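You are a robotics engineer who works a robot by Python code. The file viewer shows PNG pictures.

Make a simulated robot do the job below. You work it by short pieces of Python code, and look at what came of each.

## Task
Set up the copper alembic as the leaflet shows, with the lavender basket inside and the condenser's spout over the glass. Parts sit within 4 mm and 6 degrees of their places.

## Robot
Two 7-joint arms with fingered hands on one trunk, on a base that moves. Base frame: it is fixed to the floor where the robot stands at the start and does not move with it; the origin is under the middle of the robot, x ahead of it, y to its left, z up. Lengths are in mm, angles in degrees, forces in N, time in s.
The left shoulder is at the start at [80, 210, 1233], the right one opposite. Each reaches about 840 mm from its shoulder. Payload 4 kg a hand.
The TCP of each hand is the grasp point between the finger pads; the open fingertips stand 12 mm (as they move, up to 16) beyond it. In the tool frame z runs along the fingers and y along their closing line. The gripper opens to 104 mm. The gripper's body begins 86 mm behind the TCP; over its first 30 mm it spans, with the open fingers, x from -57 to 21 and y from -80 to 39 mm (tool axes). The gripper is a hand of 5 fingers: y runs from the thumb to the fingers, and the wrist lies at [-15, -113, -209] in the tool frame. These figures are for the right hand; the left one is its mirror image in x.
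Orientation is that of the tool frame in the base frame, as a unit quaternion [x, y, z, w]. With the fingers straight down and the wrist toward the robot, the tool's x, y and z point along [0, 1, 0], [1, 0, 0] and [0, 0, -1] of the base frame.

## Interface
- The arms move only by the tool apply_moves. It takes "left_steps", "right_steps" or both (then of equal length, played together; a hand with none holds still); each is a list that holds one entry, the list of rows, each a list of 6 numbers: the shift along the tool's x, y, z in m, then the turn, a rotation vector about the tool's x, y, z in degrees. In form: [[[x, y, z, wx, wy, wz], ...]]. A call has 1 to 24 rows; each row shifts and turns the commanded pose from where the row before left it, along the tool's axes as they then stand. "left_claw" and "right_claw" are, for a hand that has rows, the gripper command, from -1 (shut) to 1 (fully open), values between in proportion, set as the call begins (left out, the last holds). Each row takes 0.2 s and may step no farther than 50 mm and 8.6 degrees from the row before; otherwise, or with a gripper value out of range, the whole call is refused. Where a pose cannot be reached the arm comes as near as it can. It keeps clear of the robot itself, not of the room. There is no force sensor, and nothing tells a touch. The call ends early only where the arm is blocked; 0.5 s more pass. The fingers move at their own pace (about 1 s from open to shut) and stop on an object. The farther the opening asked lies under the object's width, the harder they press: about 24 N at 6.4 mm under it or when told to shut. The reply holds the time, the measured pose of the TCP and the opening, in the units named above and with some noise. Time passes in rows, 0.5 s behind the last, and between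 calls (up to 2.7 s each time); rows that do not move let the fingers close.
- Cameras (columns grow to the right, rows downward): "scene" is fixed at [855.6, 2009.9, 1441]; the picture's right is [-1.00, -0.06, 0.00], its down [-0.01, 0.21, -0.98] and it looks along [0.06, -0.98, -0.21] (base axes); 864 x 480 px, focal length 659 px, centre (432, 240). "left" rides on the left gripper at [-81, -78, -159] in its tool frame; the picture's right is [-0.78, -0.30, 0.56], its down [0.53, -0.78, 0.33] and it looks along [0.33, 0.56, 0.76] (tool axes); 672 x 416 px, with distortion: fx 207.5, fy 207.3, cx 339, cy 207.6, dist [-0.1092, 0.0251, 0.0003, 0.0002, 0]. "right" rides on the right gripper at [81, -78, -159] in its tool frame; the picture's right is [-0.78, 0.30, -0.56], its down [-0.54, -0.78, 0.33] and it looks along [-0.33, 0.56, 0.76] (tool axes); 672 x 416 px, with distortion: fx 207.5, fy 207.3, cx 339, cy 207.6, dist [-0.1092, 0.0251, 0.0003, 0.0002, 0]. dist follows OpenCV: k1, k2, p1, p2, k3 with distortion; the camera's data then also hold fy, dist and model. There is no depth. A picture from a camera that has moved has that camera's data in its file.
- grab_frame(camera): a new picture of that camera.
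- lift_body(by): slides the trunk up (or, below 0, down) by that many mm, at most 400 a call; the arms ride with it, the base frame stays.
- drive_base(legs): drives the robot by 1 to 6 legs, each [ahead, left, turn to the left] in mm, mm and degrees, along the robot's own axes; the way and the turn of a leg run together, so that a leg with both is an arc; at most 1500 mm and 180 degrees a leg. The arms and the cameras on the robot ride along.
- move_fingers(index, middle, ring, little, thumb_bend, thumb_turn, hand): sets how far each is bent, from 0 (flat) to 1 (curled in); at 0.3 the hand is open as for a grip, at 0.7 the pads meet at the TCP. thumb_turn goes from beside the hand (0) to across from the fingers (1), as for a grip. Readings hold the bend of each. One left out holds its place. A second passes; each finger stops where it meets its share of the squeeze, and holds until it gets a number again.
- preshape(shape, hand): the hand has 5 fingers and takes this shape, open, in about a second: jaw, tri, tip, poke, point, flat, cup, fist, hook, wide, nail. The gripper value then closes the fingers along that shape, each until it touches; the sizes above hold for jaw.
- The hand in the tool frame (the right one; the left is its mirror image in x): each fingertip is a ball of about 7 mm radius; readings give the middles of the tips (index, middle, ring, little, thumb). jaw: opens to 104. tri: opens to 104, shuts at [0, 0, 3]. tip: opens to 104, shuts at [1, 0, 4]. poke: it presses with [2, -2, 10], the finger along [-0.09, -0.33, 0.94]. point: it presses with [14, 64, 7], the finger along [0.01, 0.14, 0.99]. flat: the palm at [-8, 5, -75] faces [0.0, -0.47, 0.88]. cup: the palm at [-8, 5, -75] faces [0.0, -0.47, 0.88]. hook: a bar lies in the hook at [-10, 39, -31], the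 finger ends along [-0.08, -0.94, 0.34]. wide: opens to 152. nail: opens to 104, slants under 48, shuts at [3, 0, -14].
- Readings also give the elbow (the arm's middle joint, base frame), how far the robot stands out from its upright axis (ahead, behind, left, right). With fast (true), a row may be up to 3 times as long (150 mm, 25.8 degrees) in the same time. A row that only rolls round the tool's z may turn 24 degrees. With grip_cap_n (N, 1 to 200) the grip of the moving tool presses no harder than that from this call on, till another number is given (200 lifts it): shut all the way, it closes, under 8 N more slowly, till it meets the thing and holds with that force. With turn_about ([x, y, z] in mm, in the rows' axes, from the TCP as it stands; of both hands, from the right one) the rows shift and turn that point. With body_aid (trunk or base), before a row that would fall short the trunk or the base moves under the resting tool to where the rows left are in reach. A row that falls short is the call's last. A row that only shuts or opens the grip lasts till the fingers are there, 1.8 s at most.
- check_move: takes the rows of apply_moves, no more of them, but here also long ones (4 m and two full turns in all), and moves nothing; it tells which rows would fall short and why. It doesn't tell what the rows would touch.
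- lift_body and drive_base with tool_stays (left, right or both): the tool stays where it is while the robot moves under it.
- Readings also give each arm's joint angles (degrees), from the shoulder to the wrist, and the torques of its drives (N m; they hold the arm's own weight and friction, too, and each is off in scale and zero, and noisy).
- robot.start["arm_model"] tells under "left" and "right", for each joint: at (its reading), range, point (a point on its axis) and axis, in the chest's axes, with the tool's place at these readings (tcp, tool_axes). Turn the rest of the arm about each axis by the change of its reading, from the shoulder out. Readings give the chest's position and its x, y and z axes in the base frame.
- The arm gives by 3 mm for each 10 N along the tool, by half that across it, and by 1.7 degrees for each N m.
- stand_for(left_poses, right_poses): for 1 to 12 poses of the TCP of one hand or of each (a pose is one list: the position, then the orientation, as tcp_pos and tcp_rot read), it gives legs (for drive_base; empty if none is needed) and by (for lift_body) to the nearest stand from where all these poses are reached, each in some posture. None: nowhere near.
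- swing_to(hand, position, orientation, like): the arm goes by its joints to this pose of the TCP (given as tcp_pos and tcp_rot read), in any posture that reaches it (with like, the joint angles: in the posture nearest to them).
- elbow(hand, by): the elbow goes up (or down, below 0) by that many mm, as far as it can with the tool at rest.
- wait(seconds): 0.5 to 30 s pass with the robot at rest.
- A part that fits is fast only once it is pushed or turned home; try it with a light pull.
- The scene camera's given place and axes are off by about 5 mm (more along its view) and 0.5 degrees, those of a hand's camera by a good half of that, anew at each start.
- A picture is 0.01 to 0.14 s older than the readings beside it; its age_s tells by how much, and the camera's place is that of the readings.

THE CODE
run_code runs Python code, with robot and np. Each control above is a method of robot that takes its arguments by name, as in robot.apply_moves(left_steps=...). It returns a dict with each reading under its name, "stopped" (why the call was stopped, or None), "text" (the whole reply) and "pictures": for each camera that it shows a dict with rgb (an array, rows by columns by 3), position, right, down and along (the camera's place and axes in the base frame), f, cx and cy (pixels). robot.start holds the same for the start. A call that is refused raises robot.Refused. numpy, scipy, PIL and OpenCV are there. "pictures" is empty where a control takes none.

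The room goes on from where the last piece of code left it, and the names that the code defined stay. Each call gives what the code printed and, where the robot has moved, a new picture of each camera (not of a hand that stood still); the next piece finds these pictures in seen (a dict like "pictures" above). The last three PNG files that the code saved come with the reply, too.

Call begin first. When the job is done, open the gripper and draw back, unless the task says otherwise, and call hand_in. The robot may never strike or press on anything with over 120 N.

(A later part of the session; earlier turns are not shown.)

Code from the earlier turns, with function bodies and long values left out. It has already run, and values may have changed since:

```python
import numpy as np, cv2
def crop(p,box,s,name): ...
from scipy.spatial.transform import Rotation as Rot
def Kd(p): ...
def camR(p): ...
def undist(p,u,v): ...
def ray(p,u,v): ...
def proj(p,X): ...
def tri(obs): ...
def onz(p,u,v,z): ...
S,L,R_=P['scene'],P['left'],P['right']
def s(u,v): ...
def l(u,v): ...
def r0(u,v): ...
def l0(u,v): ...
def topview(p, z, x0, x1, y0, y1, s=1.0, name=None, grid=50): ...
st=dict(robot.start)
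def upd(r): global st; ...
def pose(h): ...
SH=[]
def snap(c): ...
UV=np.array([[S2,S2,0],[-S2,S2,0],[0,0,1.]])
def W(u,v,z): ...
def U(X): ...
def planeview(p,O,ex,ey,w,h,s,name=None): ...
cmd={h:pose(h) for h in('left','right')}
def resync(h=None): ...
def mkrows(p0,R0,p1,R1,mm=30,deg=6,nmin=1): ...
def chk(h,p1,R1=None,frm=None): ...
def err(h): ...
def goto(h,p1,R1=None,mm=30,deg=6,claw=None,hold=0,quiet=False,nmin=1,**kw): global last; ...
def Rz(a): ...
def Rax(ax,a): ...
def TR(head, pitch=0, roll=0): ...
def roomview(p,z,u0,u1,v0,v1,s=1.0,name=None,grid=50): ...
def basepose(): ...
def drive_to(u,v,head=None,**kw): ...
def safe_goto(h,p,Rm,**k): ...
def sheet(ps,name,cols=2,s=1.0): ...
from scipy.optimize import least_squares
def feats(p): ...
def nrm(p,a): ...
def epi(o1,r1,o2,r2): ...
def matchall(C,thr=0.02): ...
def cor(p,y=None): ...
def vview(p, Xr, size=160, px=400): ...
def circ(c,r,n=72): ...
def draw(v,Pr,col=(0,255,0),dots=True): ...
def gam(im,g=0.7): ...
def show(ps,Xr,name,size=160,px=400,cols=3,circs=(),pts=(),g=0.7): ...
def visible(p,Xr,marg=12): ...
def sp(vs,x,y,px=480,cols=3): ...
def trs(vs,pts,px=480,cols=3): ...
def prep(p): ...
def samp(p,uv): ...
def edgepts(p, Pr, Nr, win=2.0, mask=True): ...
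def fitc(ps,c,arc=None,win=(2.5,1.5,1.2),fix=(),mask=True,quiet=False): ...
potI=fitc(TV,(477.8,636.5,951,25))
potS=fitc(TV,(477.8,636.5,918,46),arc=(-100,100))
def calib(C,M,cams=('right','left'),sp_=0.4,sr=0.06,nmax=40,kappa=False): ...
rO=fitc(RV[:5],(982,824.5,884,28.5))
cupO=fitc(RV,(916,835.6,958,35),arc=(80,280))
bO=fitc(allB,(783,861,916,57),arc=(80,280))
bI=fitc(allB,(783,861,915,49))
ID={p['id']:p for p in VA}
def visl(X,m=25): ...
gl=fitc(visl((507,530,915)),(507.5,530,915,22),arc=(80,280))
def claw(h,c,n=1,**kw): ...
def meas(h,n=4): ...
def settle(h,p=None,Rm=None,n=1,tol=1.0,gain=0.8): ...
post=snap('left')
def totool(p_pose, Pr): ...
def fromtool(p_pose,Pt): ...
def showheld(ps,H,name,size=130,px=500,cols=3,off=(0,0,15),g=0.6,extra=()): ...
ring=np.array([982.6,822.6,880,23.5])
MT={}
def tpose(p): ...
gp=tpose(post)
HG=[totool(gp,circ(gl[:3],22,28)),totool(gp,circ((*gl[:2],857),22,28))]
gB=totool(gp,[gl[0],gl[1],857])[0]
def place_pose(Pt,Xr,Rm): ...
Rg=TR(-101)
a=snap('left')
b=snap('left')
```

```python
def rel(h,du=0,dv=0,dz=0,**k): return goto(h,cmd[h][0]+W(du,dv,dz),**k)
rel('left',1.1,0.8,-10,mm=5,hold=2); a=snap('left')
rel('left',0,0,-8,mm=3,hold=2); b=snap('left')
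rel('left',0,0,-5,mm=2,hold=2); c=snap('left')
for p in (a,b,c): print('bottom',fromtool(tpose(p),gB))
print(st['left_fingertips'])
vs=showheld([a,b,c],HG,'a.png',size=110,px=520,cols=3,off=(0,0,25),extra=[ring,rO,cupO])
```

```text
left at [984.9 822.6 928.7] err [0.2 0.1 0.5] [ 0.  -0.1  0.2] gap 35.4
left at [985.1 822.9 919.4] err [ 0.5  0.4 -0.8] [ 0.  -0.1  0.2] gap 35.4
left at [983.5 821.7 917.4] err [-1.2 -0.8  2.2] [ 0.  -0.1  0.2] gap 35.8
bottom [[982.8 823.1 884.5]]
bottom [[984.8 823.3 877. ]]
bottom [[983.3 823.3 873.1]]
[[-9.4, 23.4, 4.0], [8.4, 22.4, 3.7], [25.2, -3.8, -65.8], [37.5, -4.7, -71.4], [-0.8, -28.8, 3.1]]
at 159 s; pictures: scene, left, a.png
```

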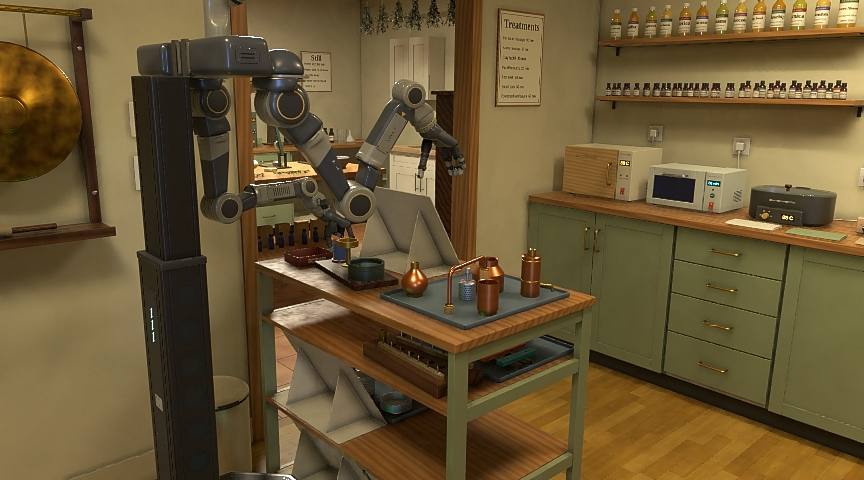

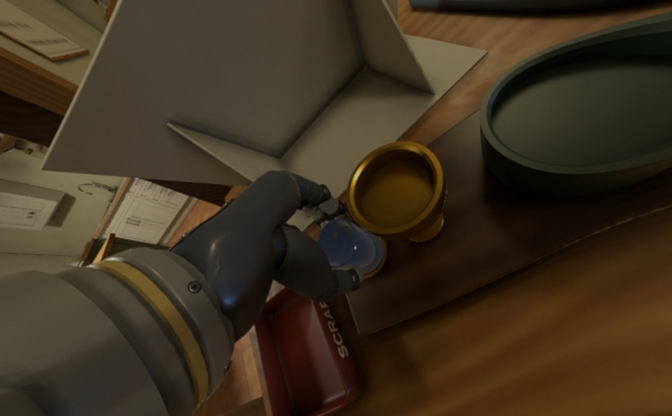

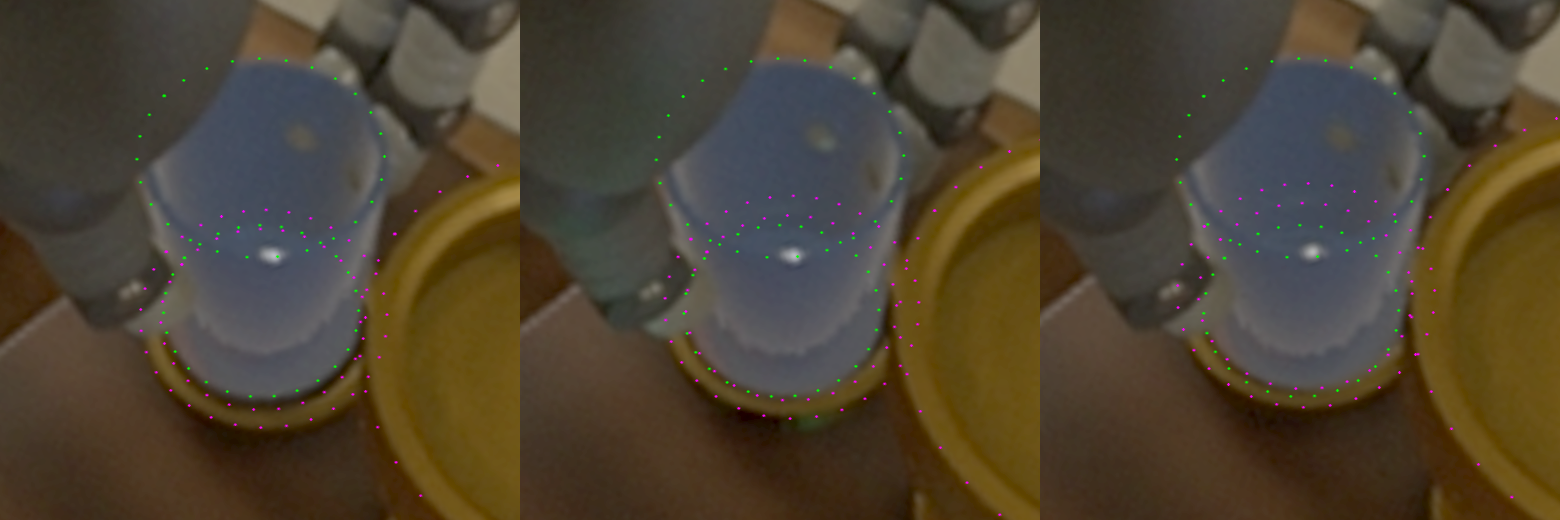

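```python
rel('left',0,0,-1.5,mm=2,hold=2); d=snap('left'); print('bottom',fromtool(tpose(d),gB))
claw('left',0.25,n=2); e=snap('left')
rel('left',2,0,60,mm=12); rel('left',10,0,70,mm=25,hold=1); f=snap('left')
goto('left',W(1075,870,1050),TR(-125),hold=2); g=snap('left')
GP=[(982.6,822.6,872+57.7,22)]
vs=show([d,e,f,g],(982,823,900),'a.png',120,450,cols=4,circs=[rO]+GP,g=0.6)
```

```text
left at [983.5 821.6 917.2] err [-1.2 -0.9  3.5] [-0.1 -0.   0.2] gap 35.8
bottom [[983.2 823.1 872.9]]
claw 0.25 gap 64.6 [[-8.5, 39.7, 3.6], [7.8, 39.5, 4.3], [24.9, -6.5, -56.0], [36.8, -8.0, -62.2], [-0.2, -41.0, 2.8]]
left at [986.3 823.6 972.9] err [-0.3  1.1 -0.8] [ 0.  -0.1  0.2] gap 64.6
left at [ 997.7  824.2 1042.5] err [ 1.   1.7 -1.2] [-0.1 -0.1  0.2] gap 64.6
left at [1075.8  869.6 1050.6] err [ 0.8 -0.4  0.6] [-0.1 -0.   0.2] gap 64.6
at 166 s; pictures: scene, left, a.png
```

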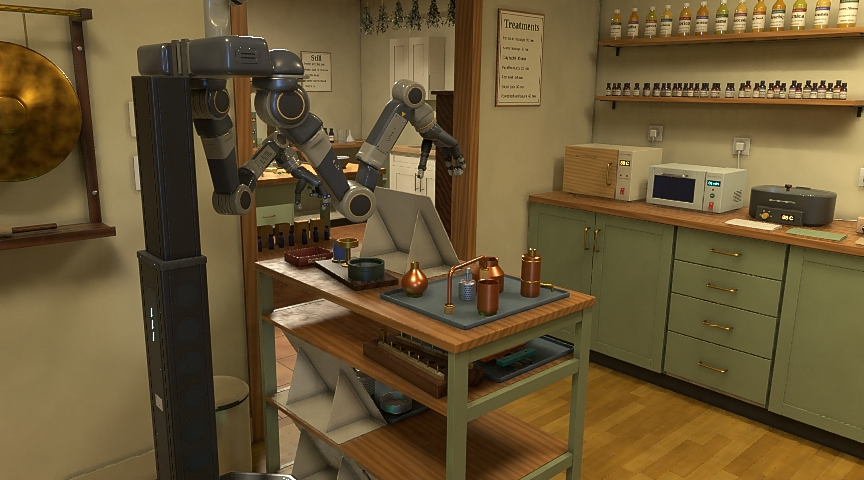

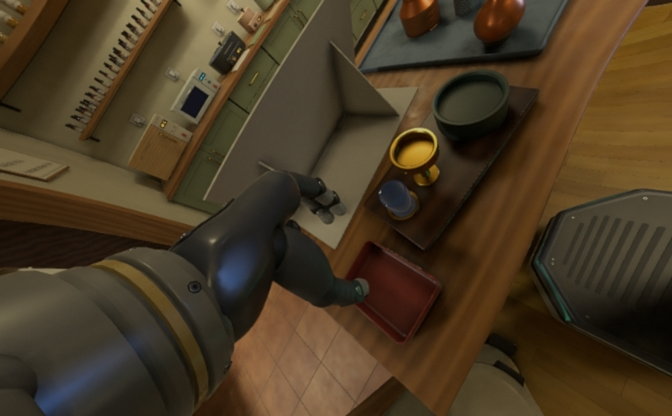

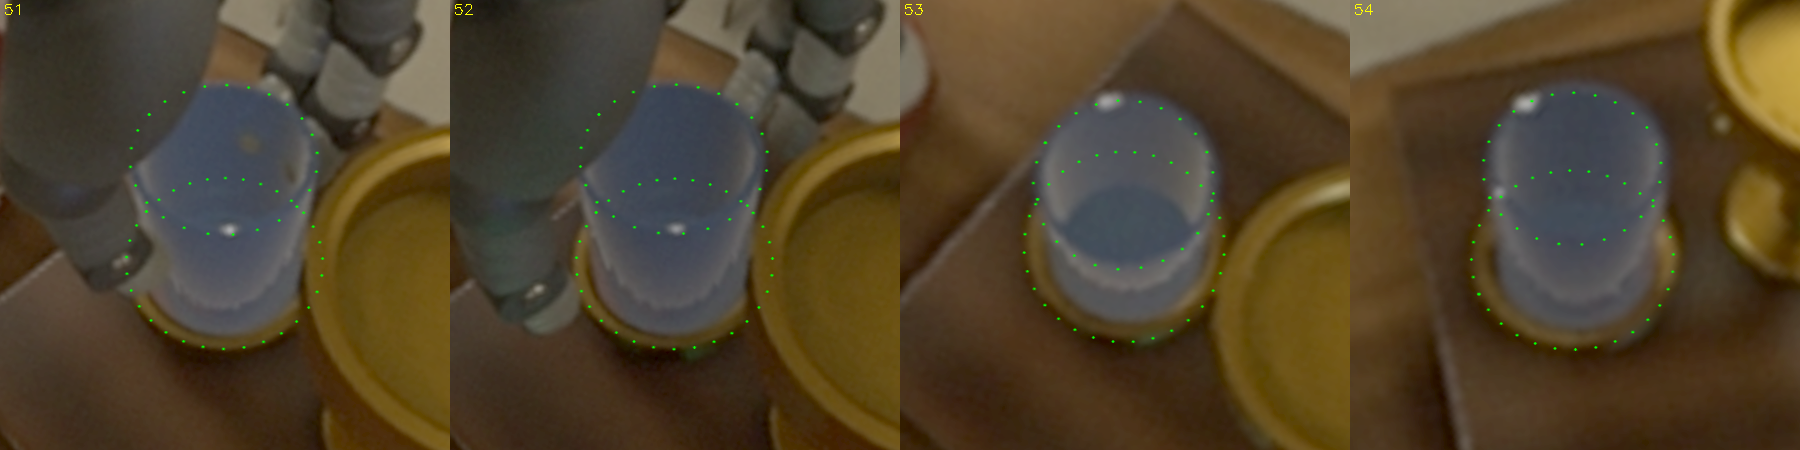

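```python
goto('left',W(1090,900,1120),TR(-125),quiet=True)
r=upd(robot.preshape(shape='tri',hand='right')); claw('right',0.65)
TV=[ID[i] for i in (14,15,16,17,18,26)]
potI=fitc(TV,potI); potS=fitc(TV+[ID[35],ID[37]],potS,arc=(-100,100)); potN=fitc(TV+[ID[35],ID[37]],(*potS[:2],935,29.5),arc=(-70,70),fix=(0,1)); potB=fitc(TV+[ID[35],ID[37]],(*potS[:2],858,47),arc=(-70,70),fix=(0,1))
Rp=TR(-80)
print(chk('right',W(*potS[:2],946),Rp)[:150])
goto('right',W(*potS[:2],1080),Rp); settle('right'); a=snap('right')
goto('right',W(*potS[:2],990),mm=20,hold=2); b=snap('right'); print(U(st['right_elbow']))
for p in (a,b): fitc([p],potS,arc=(-100,100),fix=(2,3),mask=False); fitc([p],potI,fix=(2,3),mask=False)
vs=show([a,b],(*potS[:2],920),'a.png',170,600,cols=2,circs=[potI,potS,potN,potB])
```

```text
claw 0.65 gap 85.9 [[8.6, 49.5, 3.9], [-9.0, 48.2, 4.3], [-24.9, -7.7, -54.3], [-35.9, -8.2, -62.2], [0.2, -52.0, 3.1]]
  fit [478.2 635.7 950.   25.6] n 529 med 0.19
  fit [478.4 635.5 909.7  47.7] n 382 med 0.16
  fit [478.4 635.5 934.4  29.1] n 344 med 0.18
  fit [478.4 635.5 857.4  47.7] n 383 med 0.3
every row is in reach
right fingertips at the last pose, as now bent (base frame): [[767.0, 67.0, 942.0], [752.0, 78.0, 942.0], [771.0, 133.0, 1001.0]
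right at [ 476.   635.9 1080.5] err [-2.5  0.4  0.5] [ 0.5  0.  -0.2] gap 85.9
right settled err [ 0.8  1.3 -1.5] [-0.7 -0.2 -0.2]
right at [479.5 635.6 988.6] err [ 1.1  0.1 -1.4] [-0.5 -0.4 -0.2] gap 85.9
[ 521.6 1039.7 1200.4]
  fit [478.5 636.3 909.7  47.7] n 46 med 0.24
  fit [479.4 637.  950.   25.6] n 70 med 0.2
  fit [478.  635.3 909.7  47.7] n 43 med 0.18
  fit [478.4 636.  950.   25.6] n 62 med 0.39
at 174 s; pictures: scene, right, left, a.png
```

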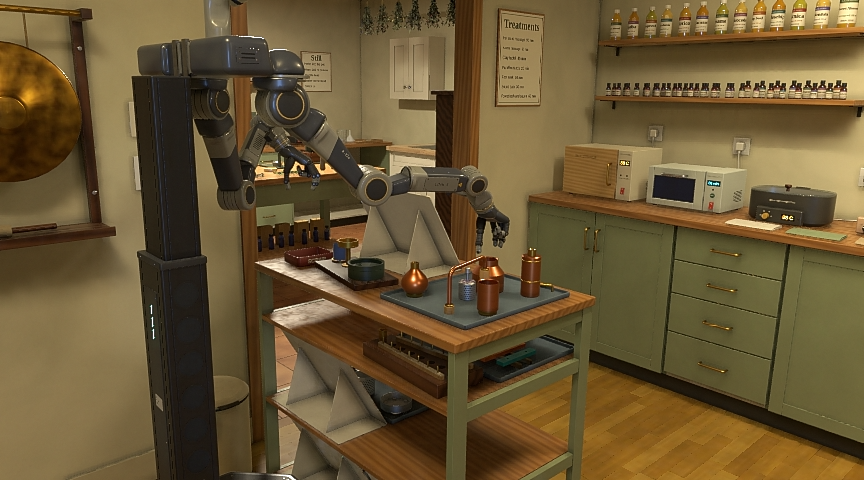

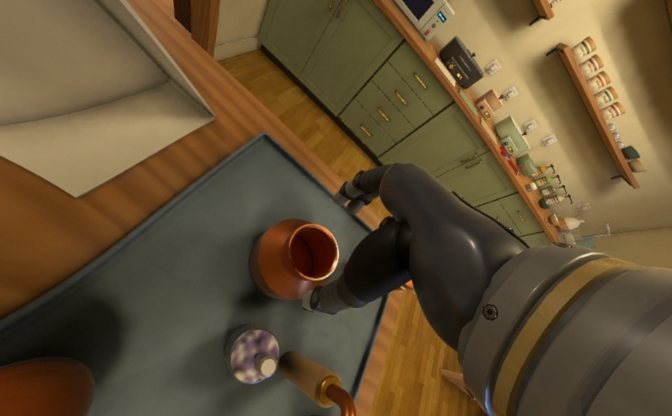

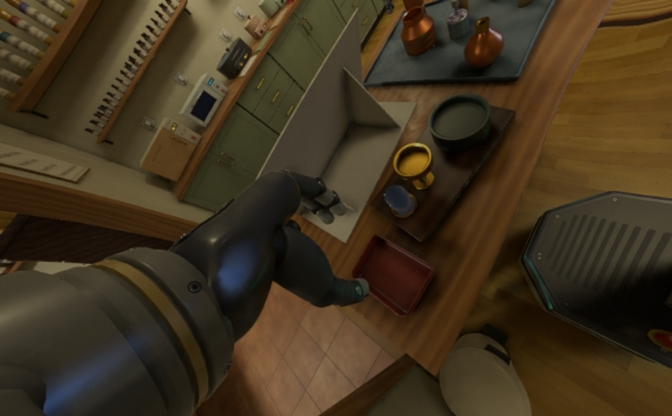

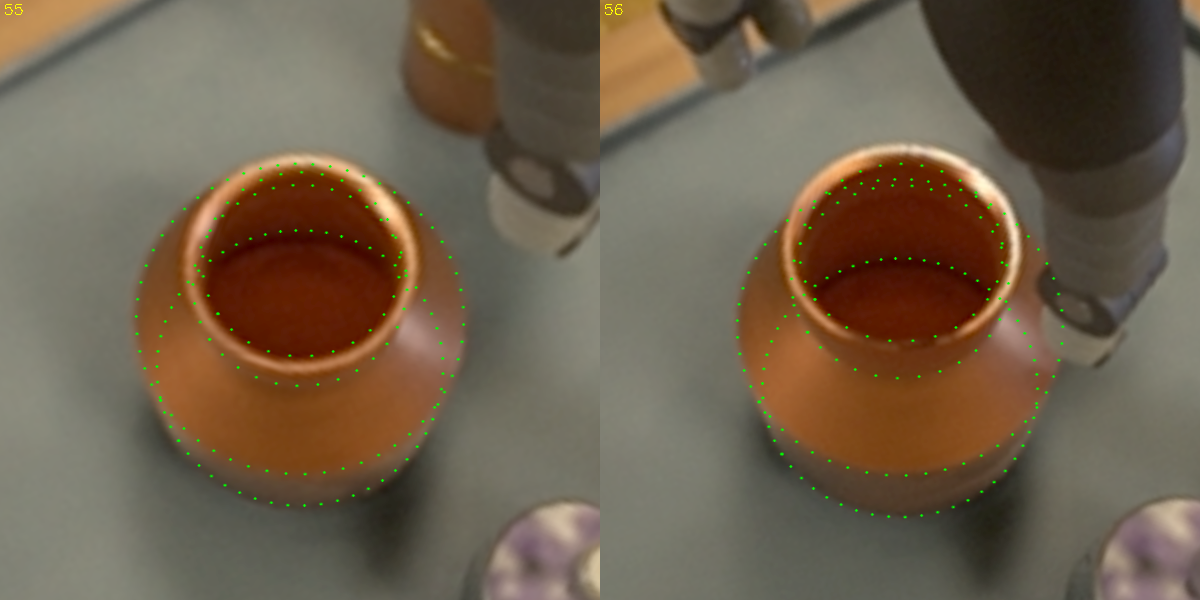

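```python
settle('right',gain=1.0)
tgt=place_pose([0,-0.8,0],(*potS[:2],946),Rp)
goto('right',tgt,mm=10,hold=2); settle('right')
pre=snap('right')
claw('right',-1,grip_cap_n=22); r=claw('right',-1,n=3); post=snap('right')
rel('right',0,0,10,mm=4,hold=2); a=snap('right'); print(st['right_fingertips'])
gp=tpose(pre); HP=[totool(gp,circ(c[:3],c[3],40)) for c in (potI,potS,potB)]
vs=showheld([pre,post,a],HP,'a.png',size=150,px=520,off=(0,0,30))
```

```text
right settled err [-0.6  0.7  0.6] [ 0.1  0.3 -0.2]
right at [478.2 634.1 947.7] err [-0.4 -0.7  1.7] [-0.   0.3 -0.2] gap 85.9
right settled err [-0.6 -0.7  0.6] [-0.1  0.2  0.4]
claw -1 gap 46.7 [[9.0, 31.7, 5.0], [-9.2, 31.0, 4.7], [-25.3, -6.1, -64.9], [-37.3, -6.2, -70.1], [0.0, -34.8, 2.9]]
claw -1 gap 46.7 [[9.0, 31.7, 5.0], [-9.2, 31.0, 4.7], [-24.8, -4.6, -65.0], [-36.5, -4.7, -71.6], [0.0, -34.8, 2.9]]
right at [478.3 636.7 955.2] err [-0.3  1.9 -0.8] [-0.1  0.2  0.4] gap 46.2
[[9.0, 31.7, 5.0], [-9.2, 31.0, 4.7], [-24.8, -4.6, -65.0], [-36.5, -4.7, -71.6], [0.0, -34.8, 2.9]]
at 182 s; pictures: scene, right, a.png
```

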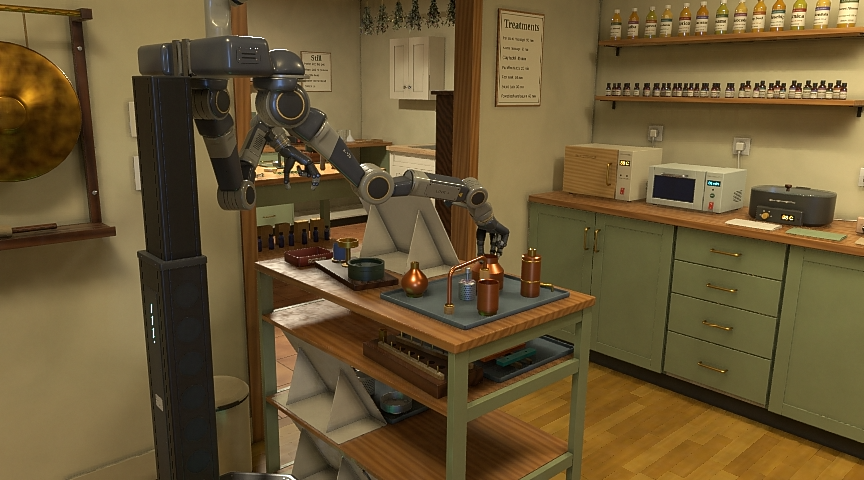

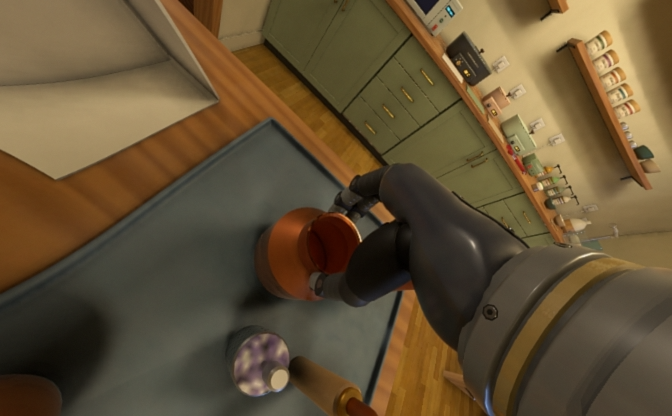

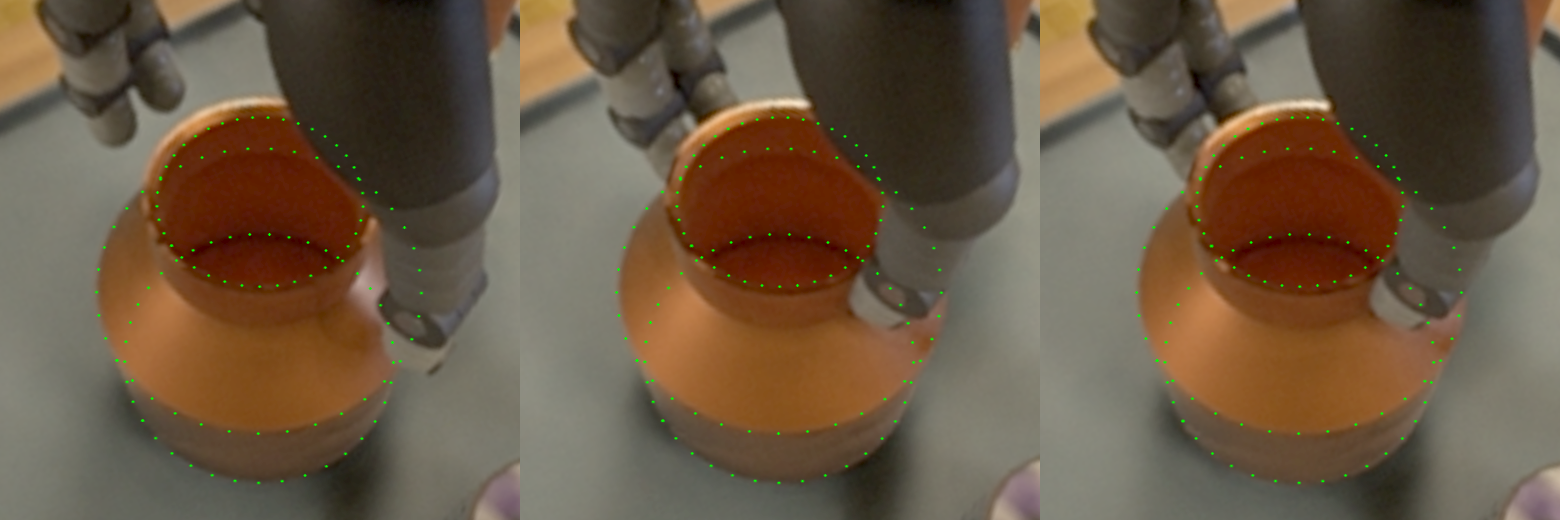

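```python
pB=totool(gp,[potS[0],potS[1],857.4])[0]; pAx=gp[1].T@np.array([0,0,1.]); print(pB,pAx*100)
rel('right',0,0,125,mm=20,quiet=True)
goto('right',W(540,810,1085),mm=25,quiet=True)
Rb=TR(-75)
bc=np.array([783.1,860.45])
goto('right',place_pose(pB,(*bc,990),Rb),Rb,mm=25,hold=2); settle('right')
goto('right',place_pose(pB,(*bc,940),Rb),Rb,mm=15,hold=2)
goto('left',W(1010,880,1010),TR(-125,25),hold=2)
a=snap('right'); l=snap('left'); l['held']=tpose(a); print(U(st['left_elbow']),U(st['right_elbow']))
vs=showheld([a,l],HP,'a.png',size=200,px=700,cols=2,off=(0,0,65),extra=[bO,bI])
```

```text
[ 1.3 -0.8 89.1] [  -0.4    0.2 -100. ]
right at [ 781.   862.2 1078.5] err [-1.   2.8 -0.6] [0.1 0.2 0.2] gap 45.5
right settled err [-0.7 -0.7  0.2] [-0.1 -0.1  0.2]
right at [ 782.5  859.4 1028. ] err [ 0.5  0.1 -1.1] [-0.1 -0.1  0.2] gap 45.3
left at [1009.3  878.9 1009.3] err [-0.7 -1.1 -0.7] [ 0.  -0.1  0.4] gap 64.6
[ 965.2 1275.9 1101. ] [ 581.8 1192.5 1111.2]
at 194 s; pictures: scene, right, left, a.png
```

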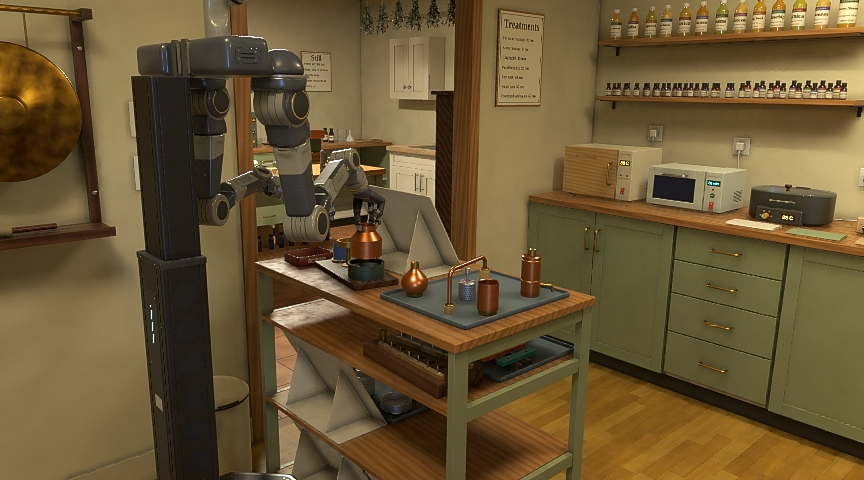

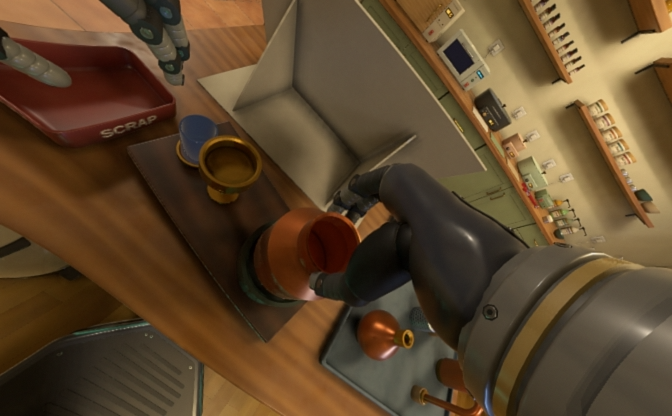

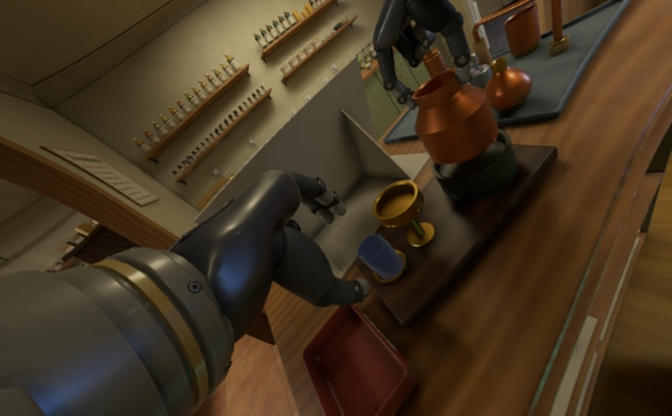

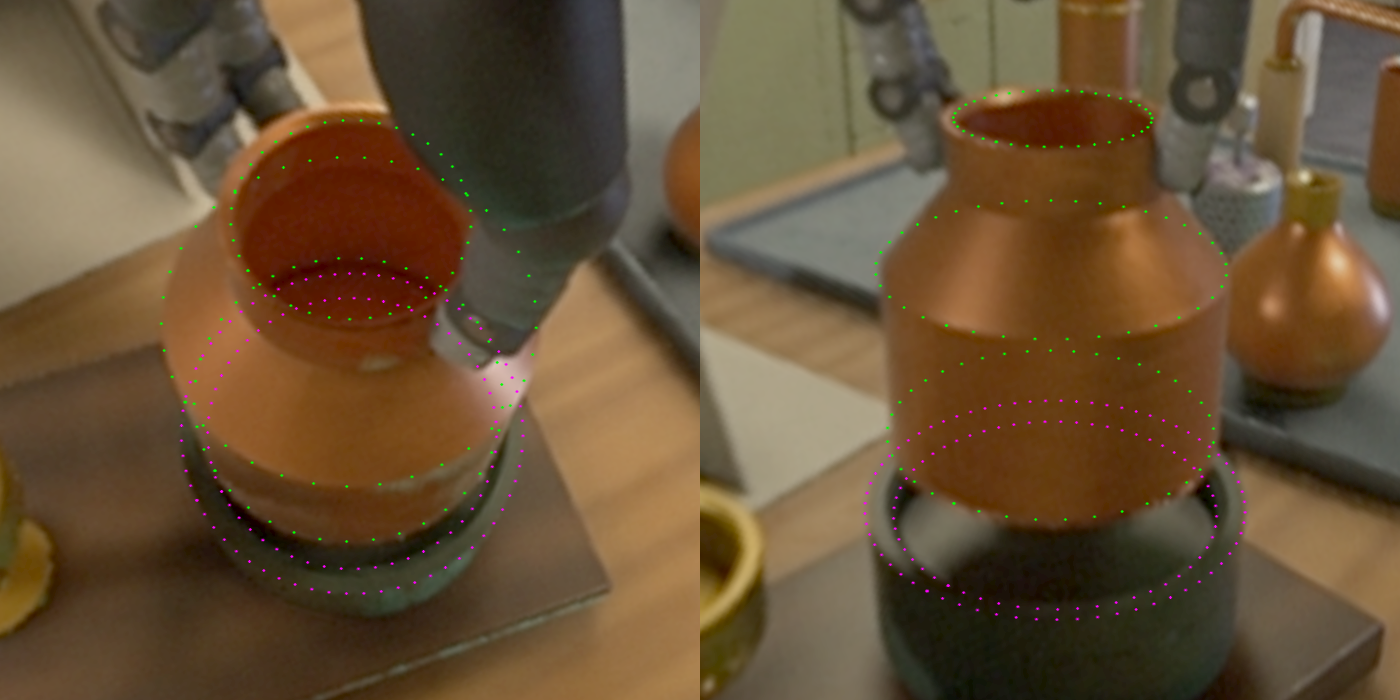

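```python
def bodyR(x): return Rot.from_rotvec(np.radians([x[3],x[4],0])).as_matrix()
def bodypts(model,x,p,x_for_view=None):
    xv=x if x_for_view is None else x_for_view
    o=bodyR(xv).T@(U(p['position'])-xv[:3]); a0=np.arctan2(o[1],o[0]); D=np.hypot(o[0],o[1]); A=[];B=[]
    for m in model:
        if m[0]=='c':
            _,h,r,arc=m; n=int(max(10,abs(arc[1]-arc[0])/360*r*2.5)); t=a0+np.radians(np.linspace(arc[0],arc[1],n))
            f=lambda t:np.stack([r*np.cos(t),r*np.sin(t),np.full(n,h)],1); A.append(f(t));B.append(f(t+0.01))
        else:
            _,h0,h1,r=m[:4]; sides=m[4] if len(m)>4 else (1,-1)
            for sg in sides:
                t=a0+sg*np.arccos(min(1,r/D)); n=int(max(4,(h1-h0)/2.5)); hs=np.linspace(h0,h1,n)
                q=np.stack([np.full(n,r*np.cos(t)),np.full(n,r*np.sin(t)),hs],1); A.append(q);B.append(q+[0,0,0.3])
    return np.vstack(A),np.vstack(B)
def fitbody(pm,x0,sd=(3,3,2,2,2),win=(2.5,1.5,1.2),quiet=False):
    # pm: list of (picture, model)
    x0=np.array(x0,float); x=x0.copy(); sd=np.array(sd,float); T=lambda x,A:A@bodyR(x).T+x[:3]
    for w in win:
        D=[]
        for p,model in pm:
            p=cor(p); A,B=bodypts(model,x,p); e,n,ok=edgepts(p,T(x,A),T(x,B),w,False); D.append((p,A[ok],e[ok],n[ok]))
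        def res(x):
            e=np.concatenate([np.sum((proj(p,T(x,A)@UV.T)-e)*n,1) for p,A,e,n in D if len(A)])/0.3
            return np.concatenate([np.sign(e)*np.sqrt(np.log1p(e*e))*0.5,(x-x0)/sd])
        s=least_squares(res,x); x=s.x
    if not quiet: print('  body',np.round(x,1),'sd',np.round(np.sqrt(np.diag(np.linalg.inv(s.jac.T@s.jac))),1),'n',len(s.fun)-5)
    return x
def showbody(pm,xs,Xr,name,size=160,px=600,cols=2,g=0.6,extra=()):
    vs=[]
    for item in pm:
        p=cor(item[0]); v=vview(p,Xr,size,px); v['rgb']=gam(v['rgb'],g)
        for model,x,col in zip(item[1:],xs,[(0,255,0),(255,0,255),(0,255,255)]):
            if model: A,B=bodypts(model,np.array(x,float),p); draw(v,A@bodyR(x).T+np.array(x[:3]),col)
        for c in extra: draw(v,circ(c[:3],c[3],int(max(16,c[3]*1.2))),(255,255,0))
        vs.append(v)
    sheet(vs,name,cols); return vs
potR=[('c',52.3,47.7,(-95,45)),('c',0,47.7,(-60,55)),('c',92.6,25.6,(-130,20))]
potL=[('c',52.3,47.7,(-90,90)),('c',0,47.7,(-80,80)),('s',5,50,47.7),('c',92.6,25.6,(-180,180)),('c',77,29.1,(-70,70))]
burR=[('c',917,57.1,(-90,90)),('c',913.6,48.9,(-70,70))]; burL=[('s',880,912,57.1),('c',917,57.1,(80,110)),('c',917,57.1,(-110,-80)),('c',914,48.9,(-100,100))]
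x0=np.r_[fromtool(tpose(a),pB)[0],0,0]; print(x0)
xp=fitbody([(a,potR),(l,potL)],x0); fitbody([(a,potR)],x0); fitbody([(l,potL)],x0)
for pm in ([(a,burR)],[(l,burL)],[(a,burR),(l,burL)]): xb=fitbody(pm,[*bc,0,0,0],sd=(3,3,.01,.001,.001))
showbody([(a,potR,burR),(l,potL,burL)],[xp,xb],(*bc,960),'a.png',size=180,px=700);
```

```text
[783.8 859.3 941.7   0.    0. ]
  body [783.5 860.7 941.2   0.2  -0.5] sd [0.2 0.1 0.2 0.2 0.2] n 298
  body [784.2 860.2 940.3   0.6  -1. ] sd [0.2 0.2 0.9 0.3 0.2] n 102
  body [783.5 861.  941.2   0.2  -0.4] sd [0.5 0.4 0.3 0.2 0.3] n 203
  body [783.2 860.3  -0.    0.    0. ] sd [0.2 0.1 0.  0.  0. ] n 85
  body [781.3 859.6  -0.    0.   -0. ] sd [0.3 0.2 0.  0.  0. ] n 96
  body [782.9 860.3   0.    0.   -0. ] sd [0.1 0.1 0.  0.  0. ] n 182
at 194 s; pictures: a.png
```

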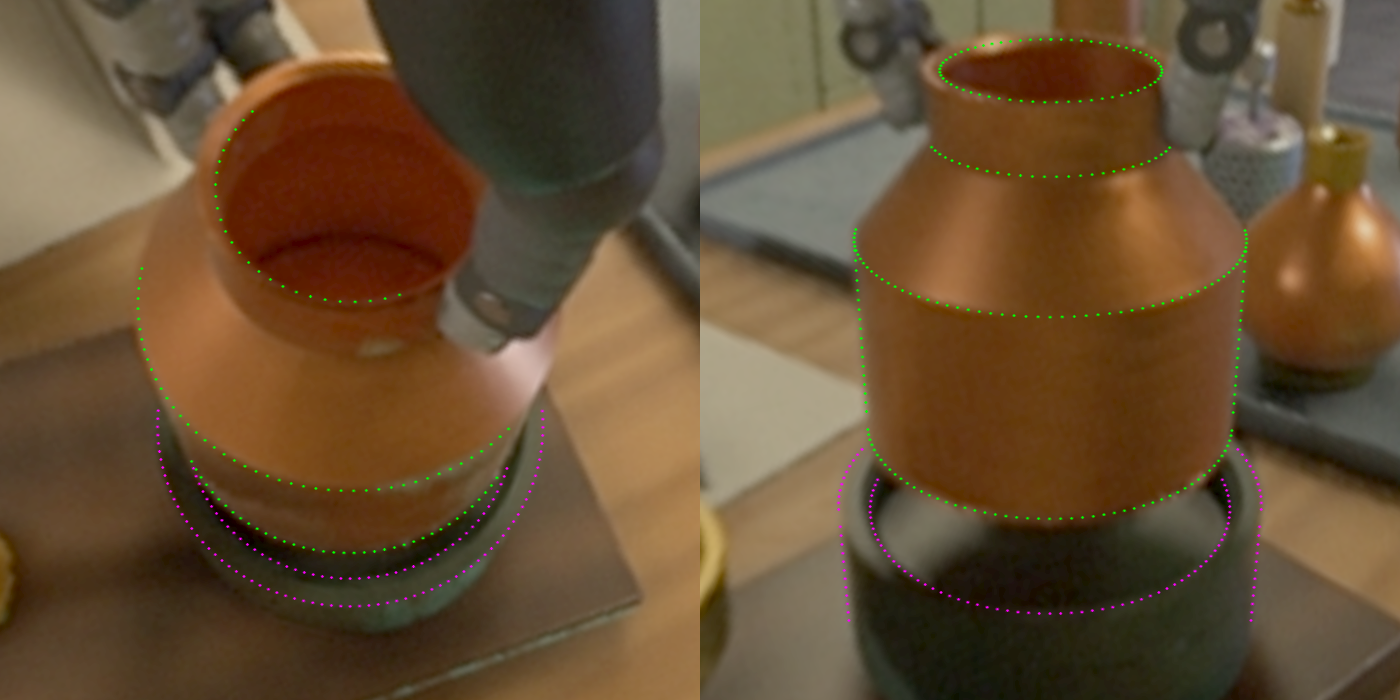

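```python
def descend(h,maxd,step=2,lim=2.0,base=None):
    d=0; 
    if base is None: base=0.0
    out=[]
    while d<maxd-1e-6:
        s_=min(step,maxd-d); ok=goto(h,cmd[h][0]+[0,0,-s_],hold=1,quiet=True); d+=s_
        e,ea=err(h); tq=st[h+'_joint torques']
        print(f'  d={d:.1f} z={pose(h)[0][2]:.1f} err',e,ea,'tq',tq[1],tq[3],tq[5],'gap',st[h+'_finger_gap'])
        if not ok or e[2]-base>lim: return True
    return False
rel('right',-0.6,-0.3,-19,mm=6,hold=2)
descend('right',22,2,lim=1.8,base=-0.3)
a=snap('right'); l=snap('left'); x0=np.r_[fromtool(tpose(a),pB)[0],0,0]; print(x0)
potR2=[potR[0],potR[2]]; potL2=[potL[0],('s',20,50,47.7),potL[3],potL[4]]
xp=fitbody([(a,potR2),(l,potL2)],x0)
showbody([(a,potR2,burR),(l,potL2,burL)],[xp,xb],(*bc,940),'a.png',size=180,px=700);
```

```text
right at [ 780.3  858.2 1009. ] err [-1.1 -0.8 -1.1] [-0.1 -0.1  0.2] gap 45.3
  d=2.0 z=1008.2 err [-0.5  0.6  0.1] [-0.1 -0.1  0.2] tq 11.54 8.3 1.65 gap 45.0
  d=4.0 z=1006.3 err [-0.9 -1.3  0.2] [-0.1 -0.1  0.2] tq 10.85 8.79 1.57 gap 45.3
  d=6.0 z=1005.0 err [0.6 0.4 0.9] [-0.2 -0.1  0.2] tq 9.64 7.17 1.34 gap 45.5
  d=8.0 z=1002.1 err [-0.5 -1.3  0. ] [ 0.1 -0.1  0.2] tq 10.75 8.69 1.64 gap 45.0
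  d=10.0 z=1000.0 err [ 1.1  0.  -0.1] [-0.1 -0.1  0.2] tq 10.53 8.44 1.64 gap 45.2
  d=12.0 z=997.6 err [-1.1 -0.5 -0.5] [ 0.1 -0.1  0.2] tq 11.8 8.34 1.68 gap 45.3
  d=14.0 z=996.5 err [ 0.7 -2.3  0.4] [ 0.1 -0.1  0.2] tq 11.1 8.57 1.76 gap 45.3
  d=16.0 z=996.3 err [ 0.8 -2.   2.2] [-0.1 -0.1  0.3] tq 10.18 8.22 1.38 gap 45.3
[782.8 859.8 906.7   0.    0. ]
  body [783.  860.9 907.2   0.3  -0.7] sd [0.3 0.3 0.2 0.2 0.3] n 216
at 200 s; pictures: scene, right, a.png
```

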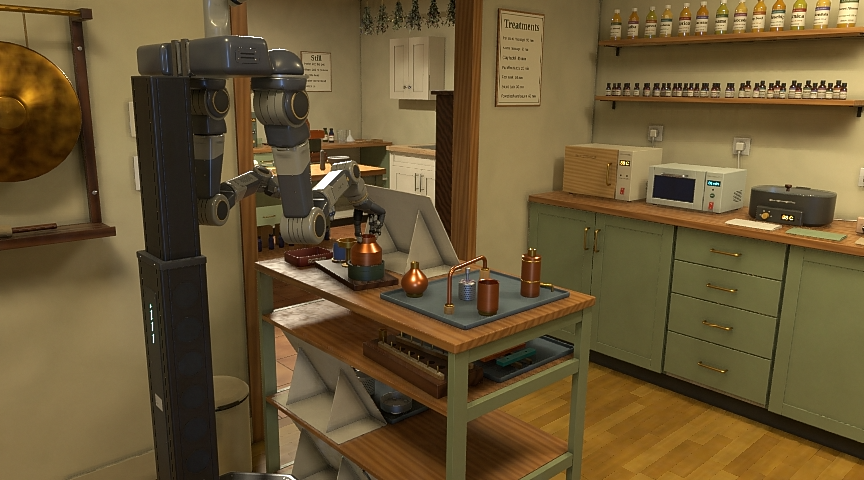

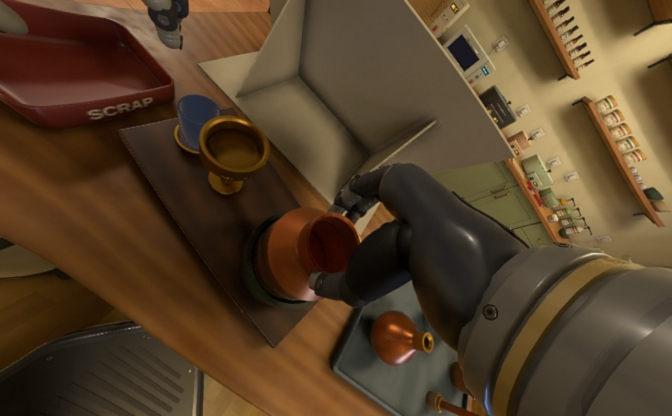

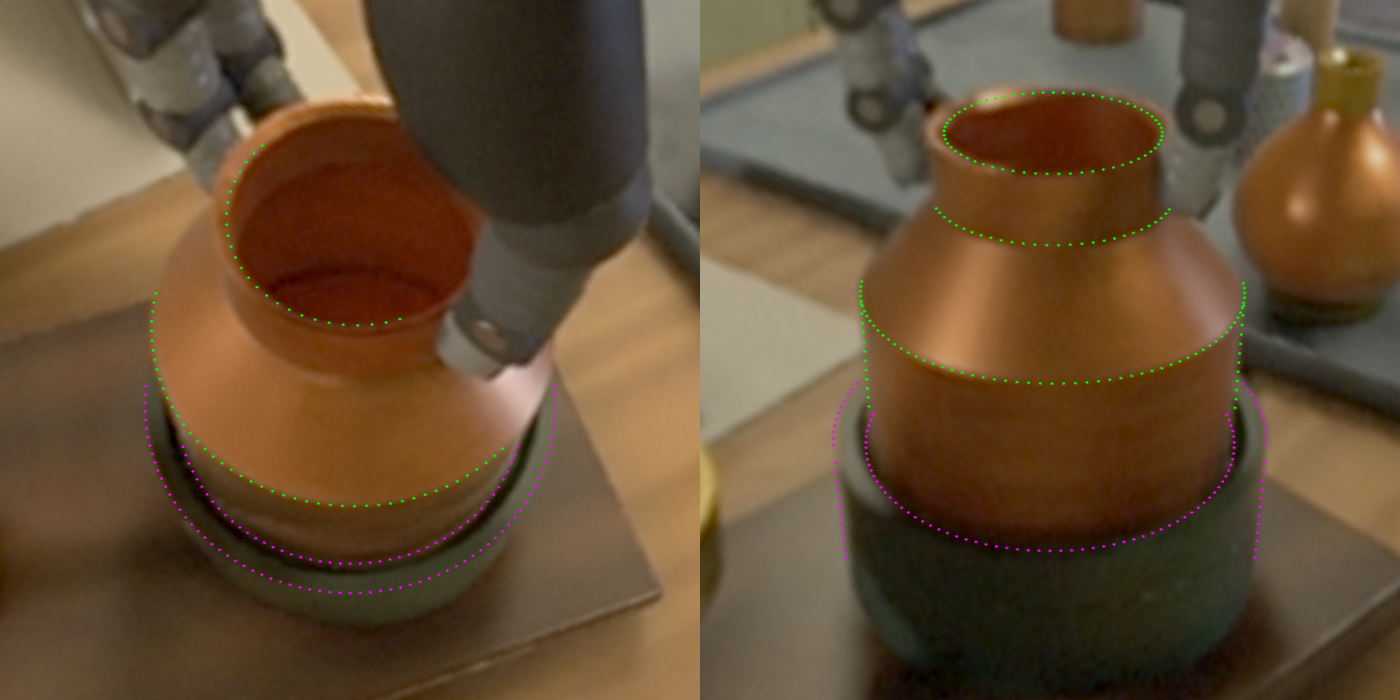

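```python
fitc([ID[i] for i in (19,20,23,24,29,30,32,34,35)],(*bc,904,49),arc=(110,250),fix=(0,1,3),win=(3,2,1.5))
fitc([ID[i] for i in (28,29,30,31,32,33,21,22)],(916,835.4,946,29),arc=(110,250),fix=(0,1,3),win=(3,2,1.5))
descend('right',8,1.5,lim=2.6)
```

```text
fit [783.1 860.4 902.   49. ] n 245 med 0.27
  fit [916.  835.4 944.8  29. ] n 202 med 0.37
  d=1.5 z=994.3 err [ 0.9 -1.3  1.7] [-0.1 -0.1  0.3] tq 10.15 6.81 1.17 gap 45.5
  d=3.0 z=993.2 err [ 0.3 -0.3  2.1] [-0.2 -0.1  0.3] tq 9.13 5.85 0.74 gap 45.5
  d=4.5 z=992.9 err [ 0.6 -0.3  3.3] [-0.2 -0.1  0.3] tq 7.54 5.22 0.63 gap 45.6
at 202 s; pictures: scene
```

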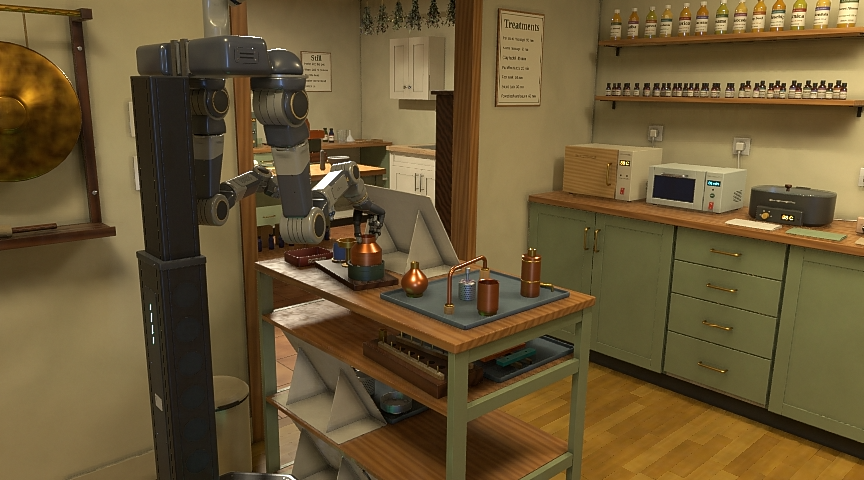

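```python
rel('right',0,0,1.8,hold=1)
claw('right',0.6,n=2)
rel('right',0,0,35,mm=10,hold=2); a=snap('right'); l=snap('left')
rel('right',-30,0,60,mm=20,hold=2); b=snap('right')
potR3=[('c',52.3,47.7,(-95,60)),('c',92.6,25.6,(-180,180))]
xp=fitbody([(a,potR3),(b,potR3),(l,potL2)],[*bc,904,0,0])
showbody([(a,potR3,burR),(b,potR3,burR),(l,potL2,burL)],[xp,xb],(*bc,940),'a.png',size=170,px=520,cols=3)
# the column on the tray
CV=[ID[i] for i in (14,15,17,18,25,26)]
colM=[('c',86,26.3,(-180,180))]
cI=fitc(CV,(328.5,794.6,943.3,26)); 
for r_ in (27,28,28.5,29,30): xc=fitbody([(ID[i],[('s',15,80,r_)]) for i in (15,17,18,25,35,36,14)],[328.5,794.6,857.4,0,0],sd=(3,3,.01,.01,.01))
showbody([(ID[i],[('s',12,86,28.5),('c',86,26.3,(-180,180)),('c',12,28.5,(-90,90)),('c',0,24.5,(-90,90))]) for i in (15,17,25,35,36,14)],[xc],(328,795,900),'b.png',size=130,px=480,cols=3)
crop(S,(470,270,510,325),16,'c.png')
```

```text
right at [782.1 858.7 993.1] err [ 0.6 -0.3  1.7] [-0.1 -0.1  0.3] gap 45.6
claw 0.6 gap 83.0 [[8.3, 48.7, 3.1], [-8.9, 49.5, 4.4], [-24.6, -7.1, -56.0], [-35.6, -8.3, -61.8], [-0.5, -49.3, 2.8]]
right at [ 780.3  858.4 1027.5] err [-1.1 -0.7  1.1] [-0.1 -0.1  0.2] gap 83.0
right at [ 752.3  858.2 1087.2] err [ 0.9 -0.8  0.8] [-0.1 -0.1  0.2] gap 83.0
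  body [783.1 860.4 904.8  -0.1   0.3] sd [0.4 0.3 0.2 0.3 0.3] n 348
  fit [327.5 794.6 943.5  26.3] n 476 med 0.23
  body [326.1 792.1 857.4  -0.   -0. ] sd [0.4 0.2 0.  0.  0. ] n 236
  body [325.2 792.5 857.4   0.   -0. ] sd [0.4 0.2 0.  0.  0. ] n 249
  body [324.  792.1 857.4   0.    0. ] sd [0.4 0.2 0.  0.  0. ] n 245
  body [323.  792.2 857.4   0.    0. ] sd [0.4 0.2 0.  0.  0. ] n 232
  body [320.8 792.  857.4  -0.   -0. ] sd [0.4 0.2 0.  0.  0. ] n 213
at 207 s; pictures: scene, right, a.png, b.png, c.png
```

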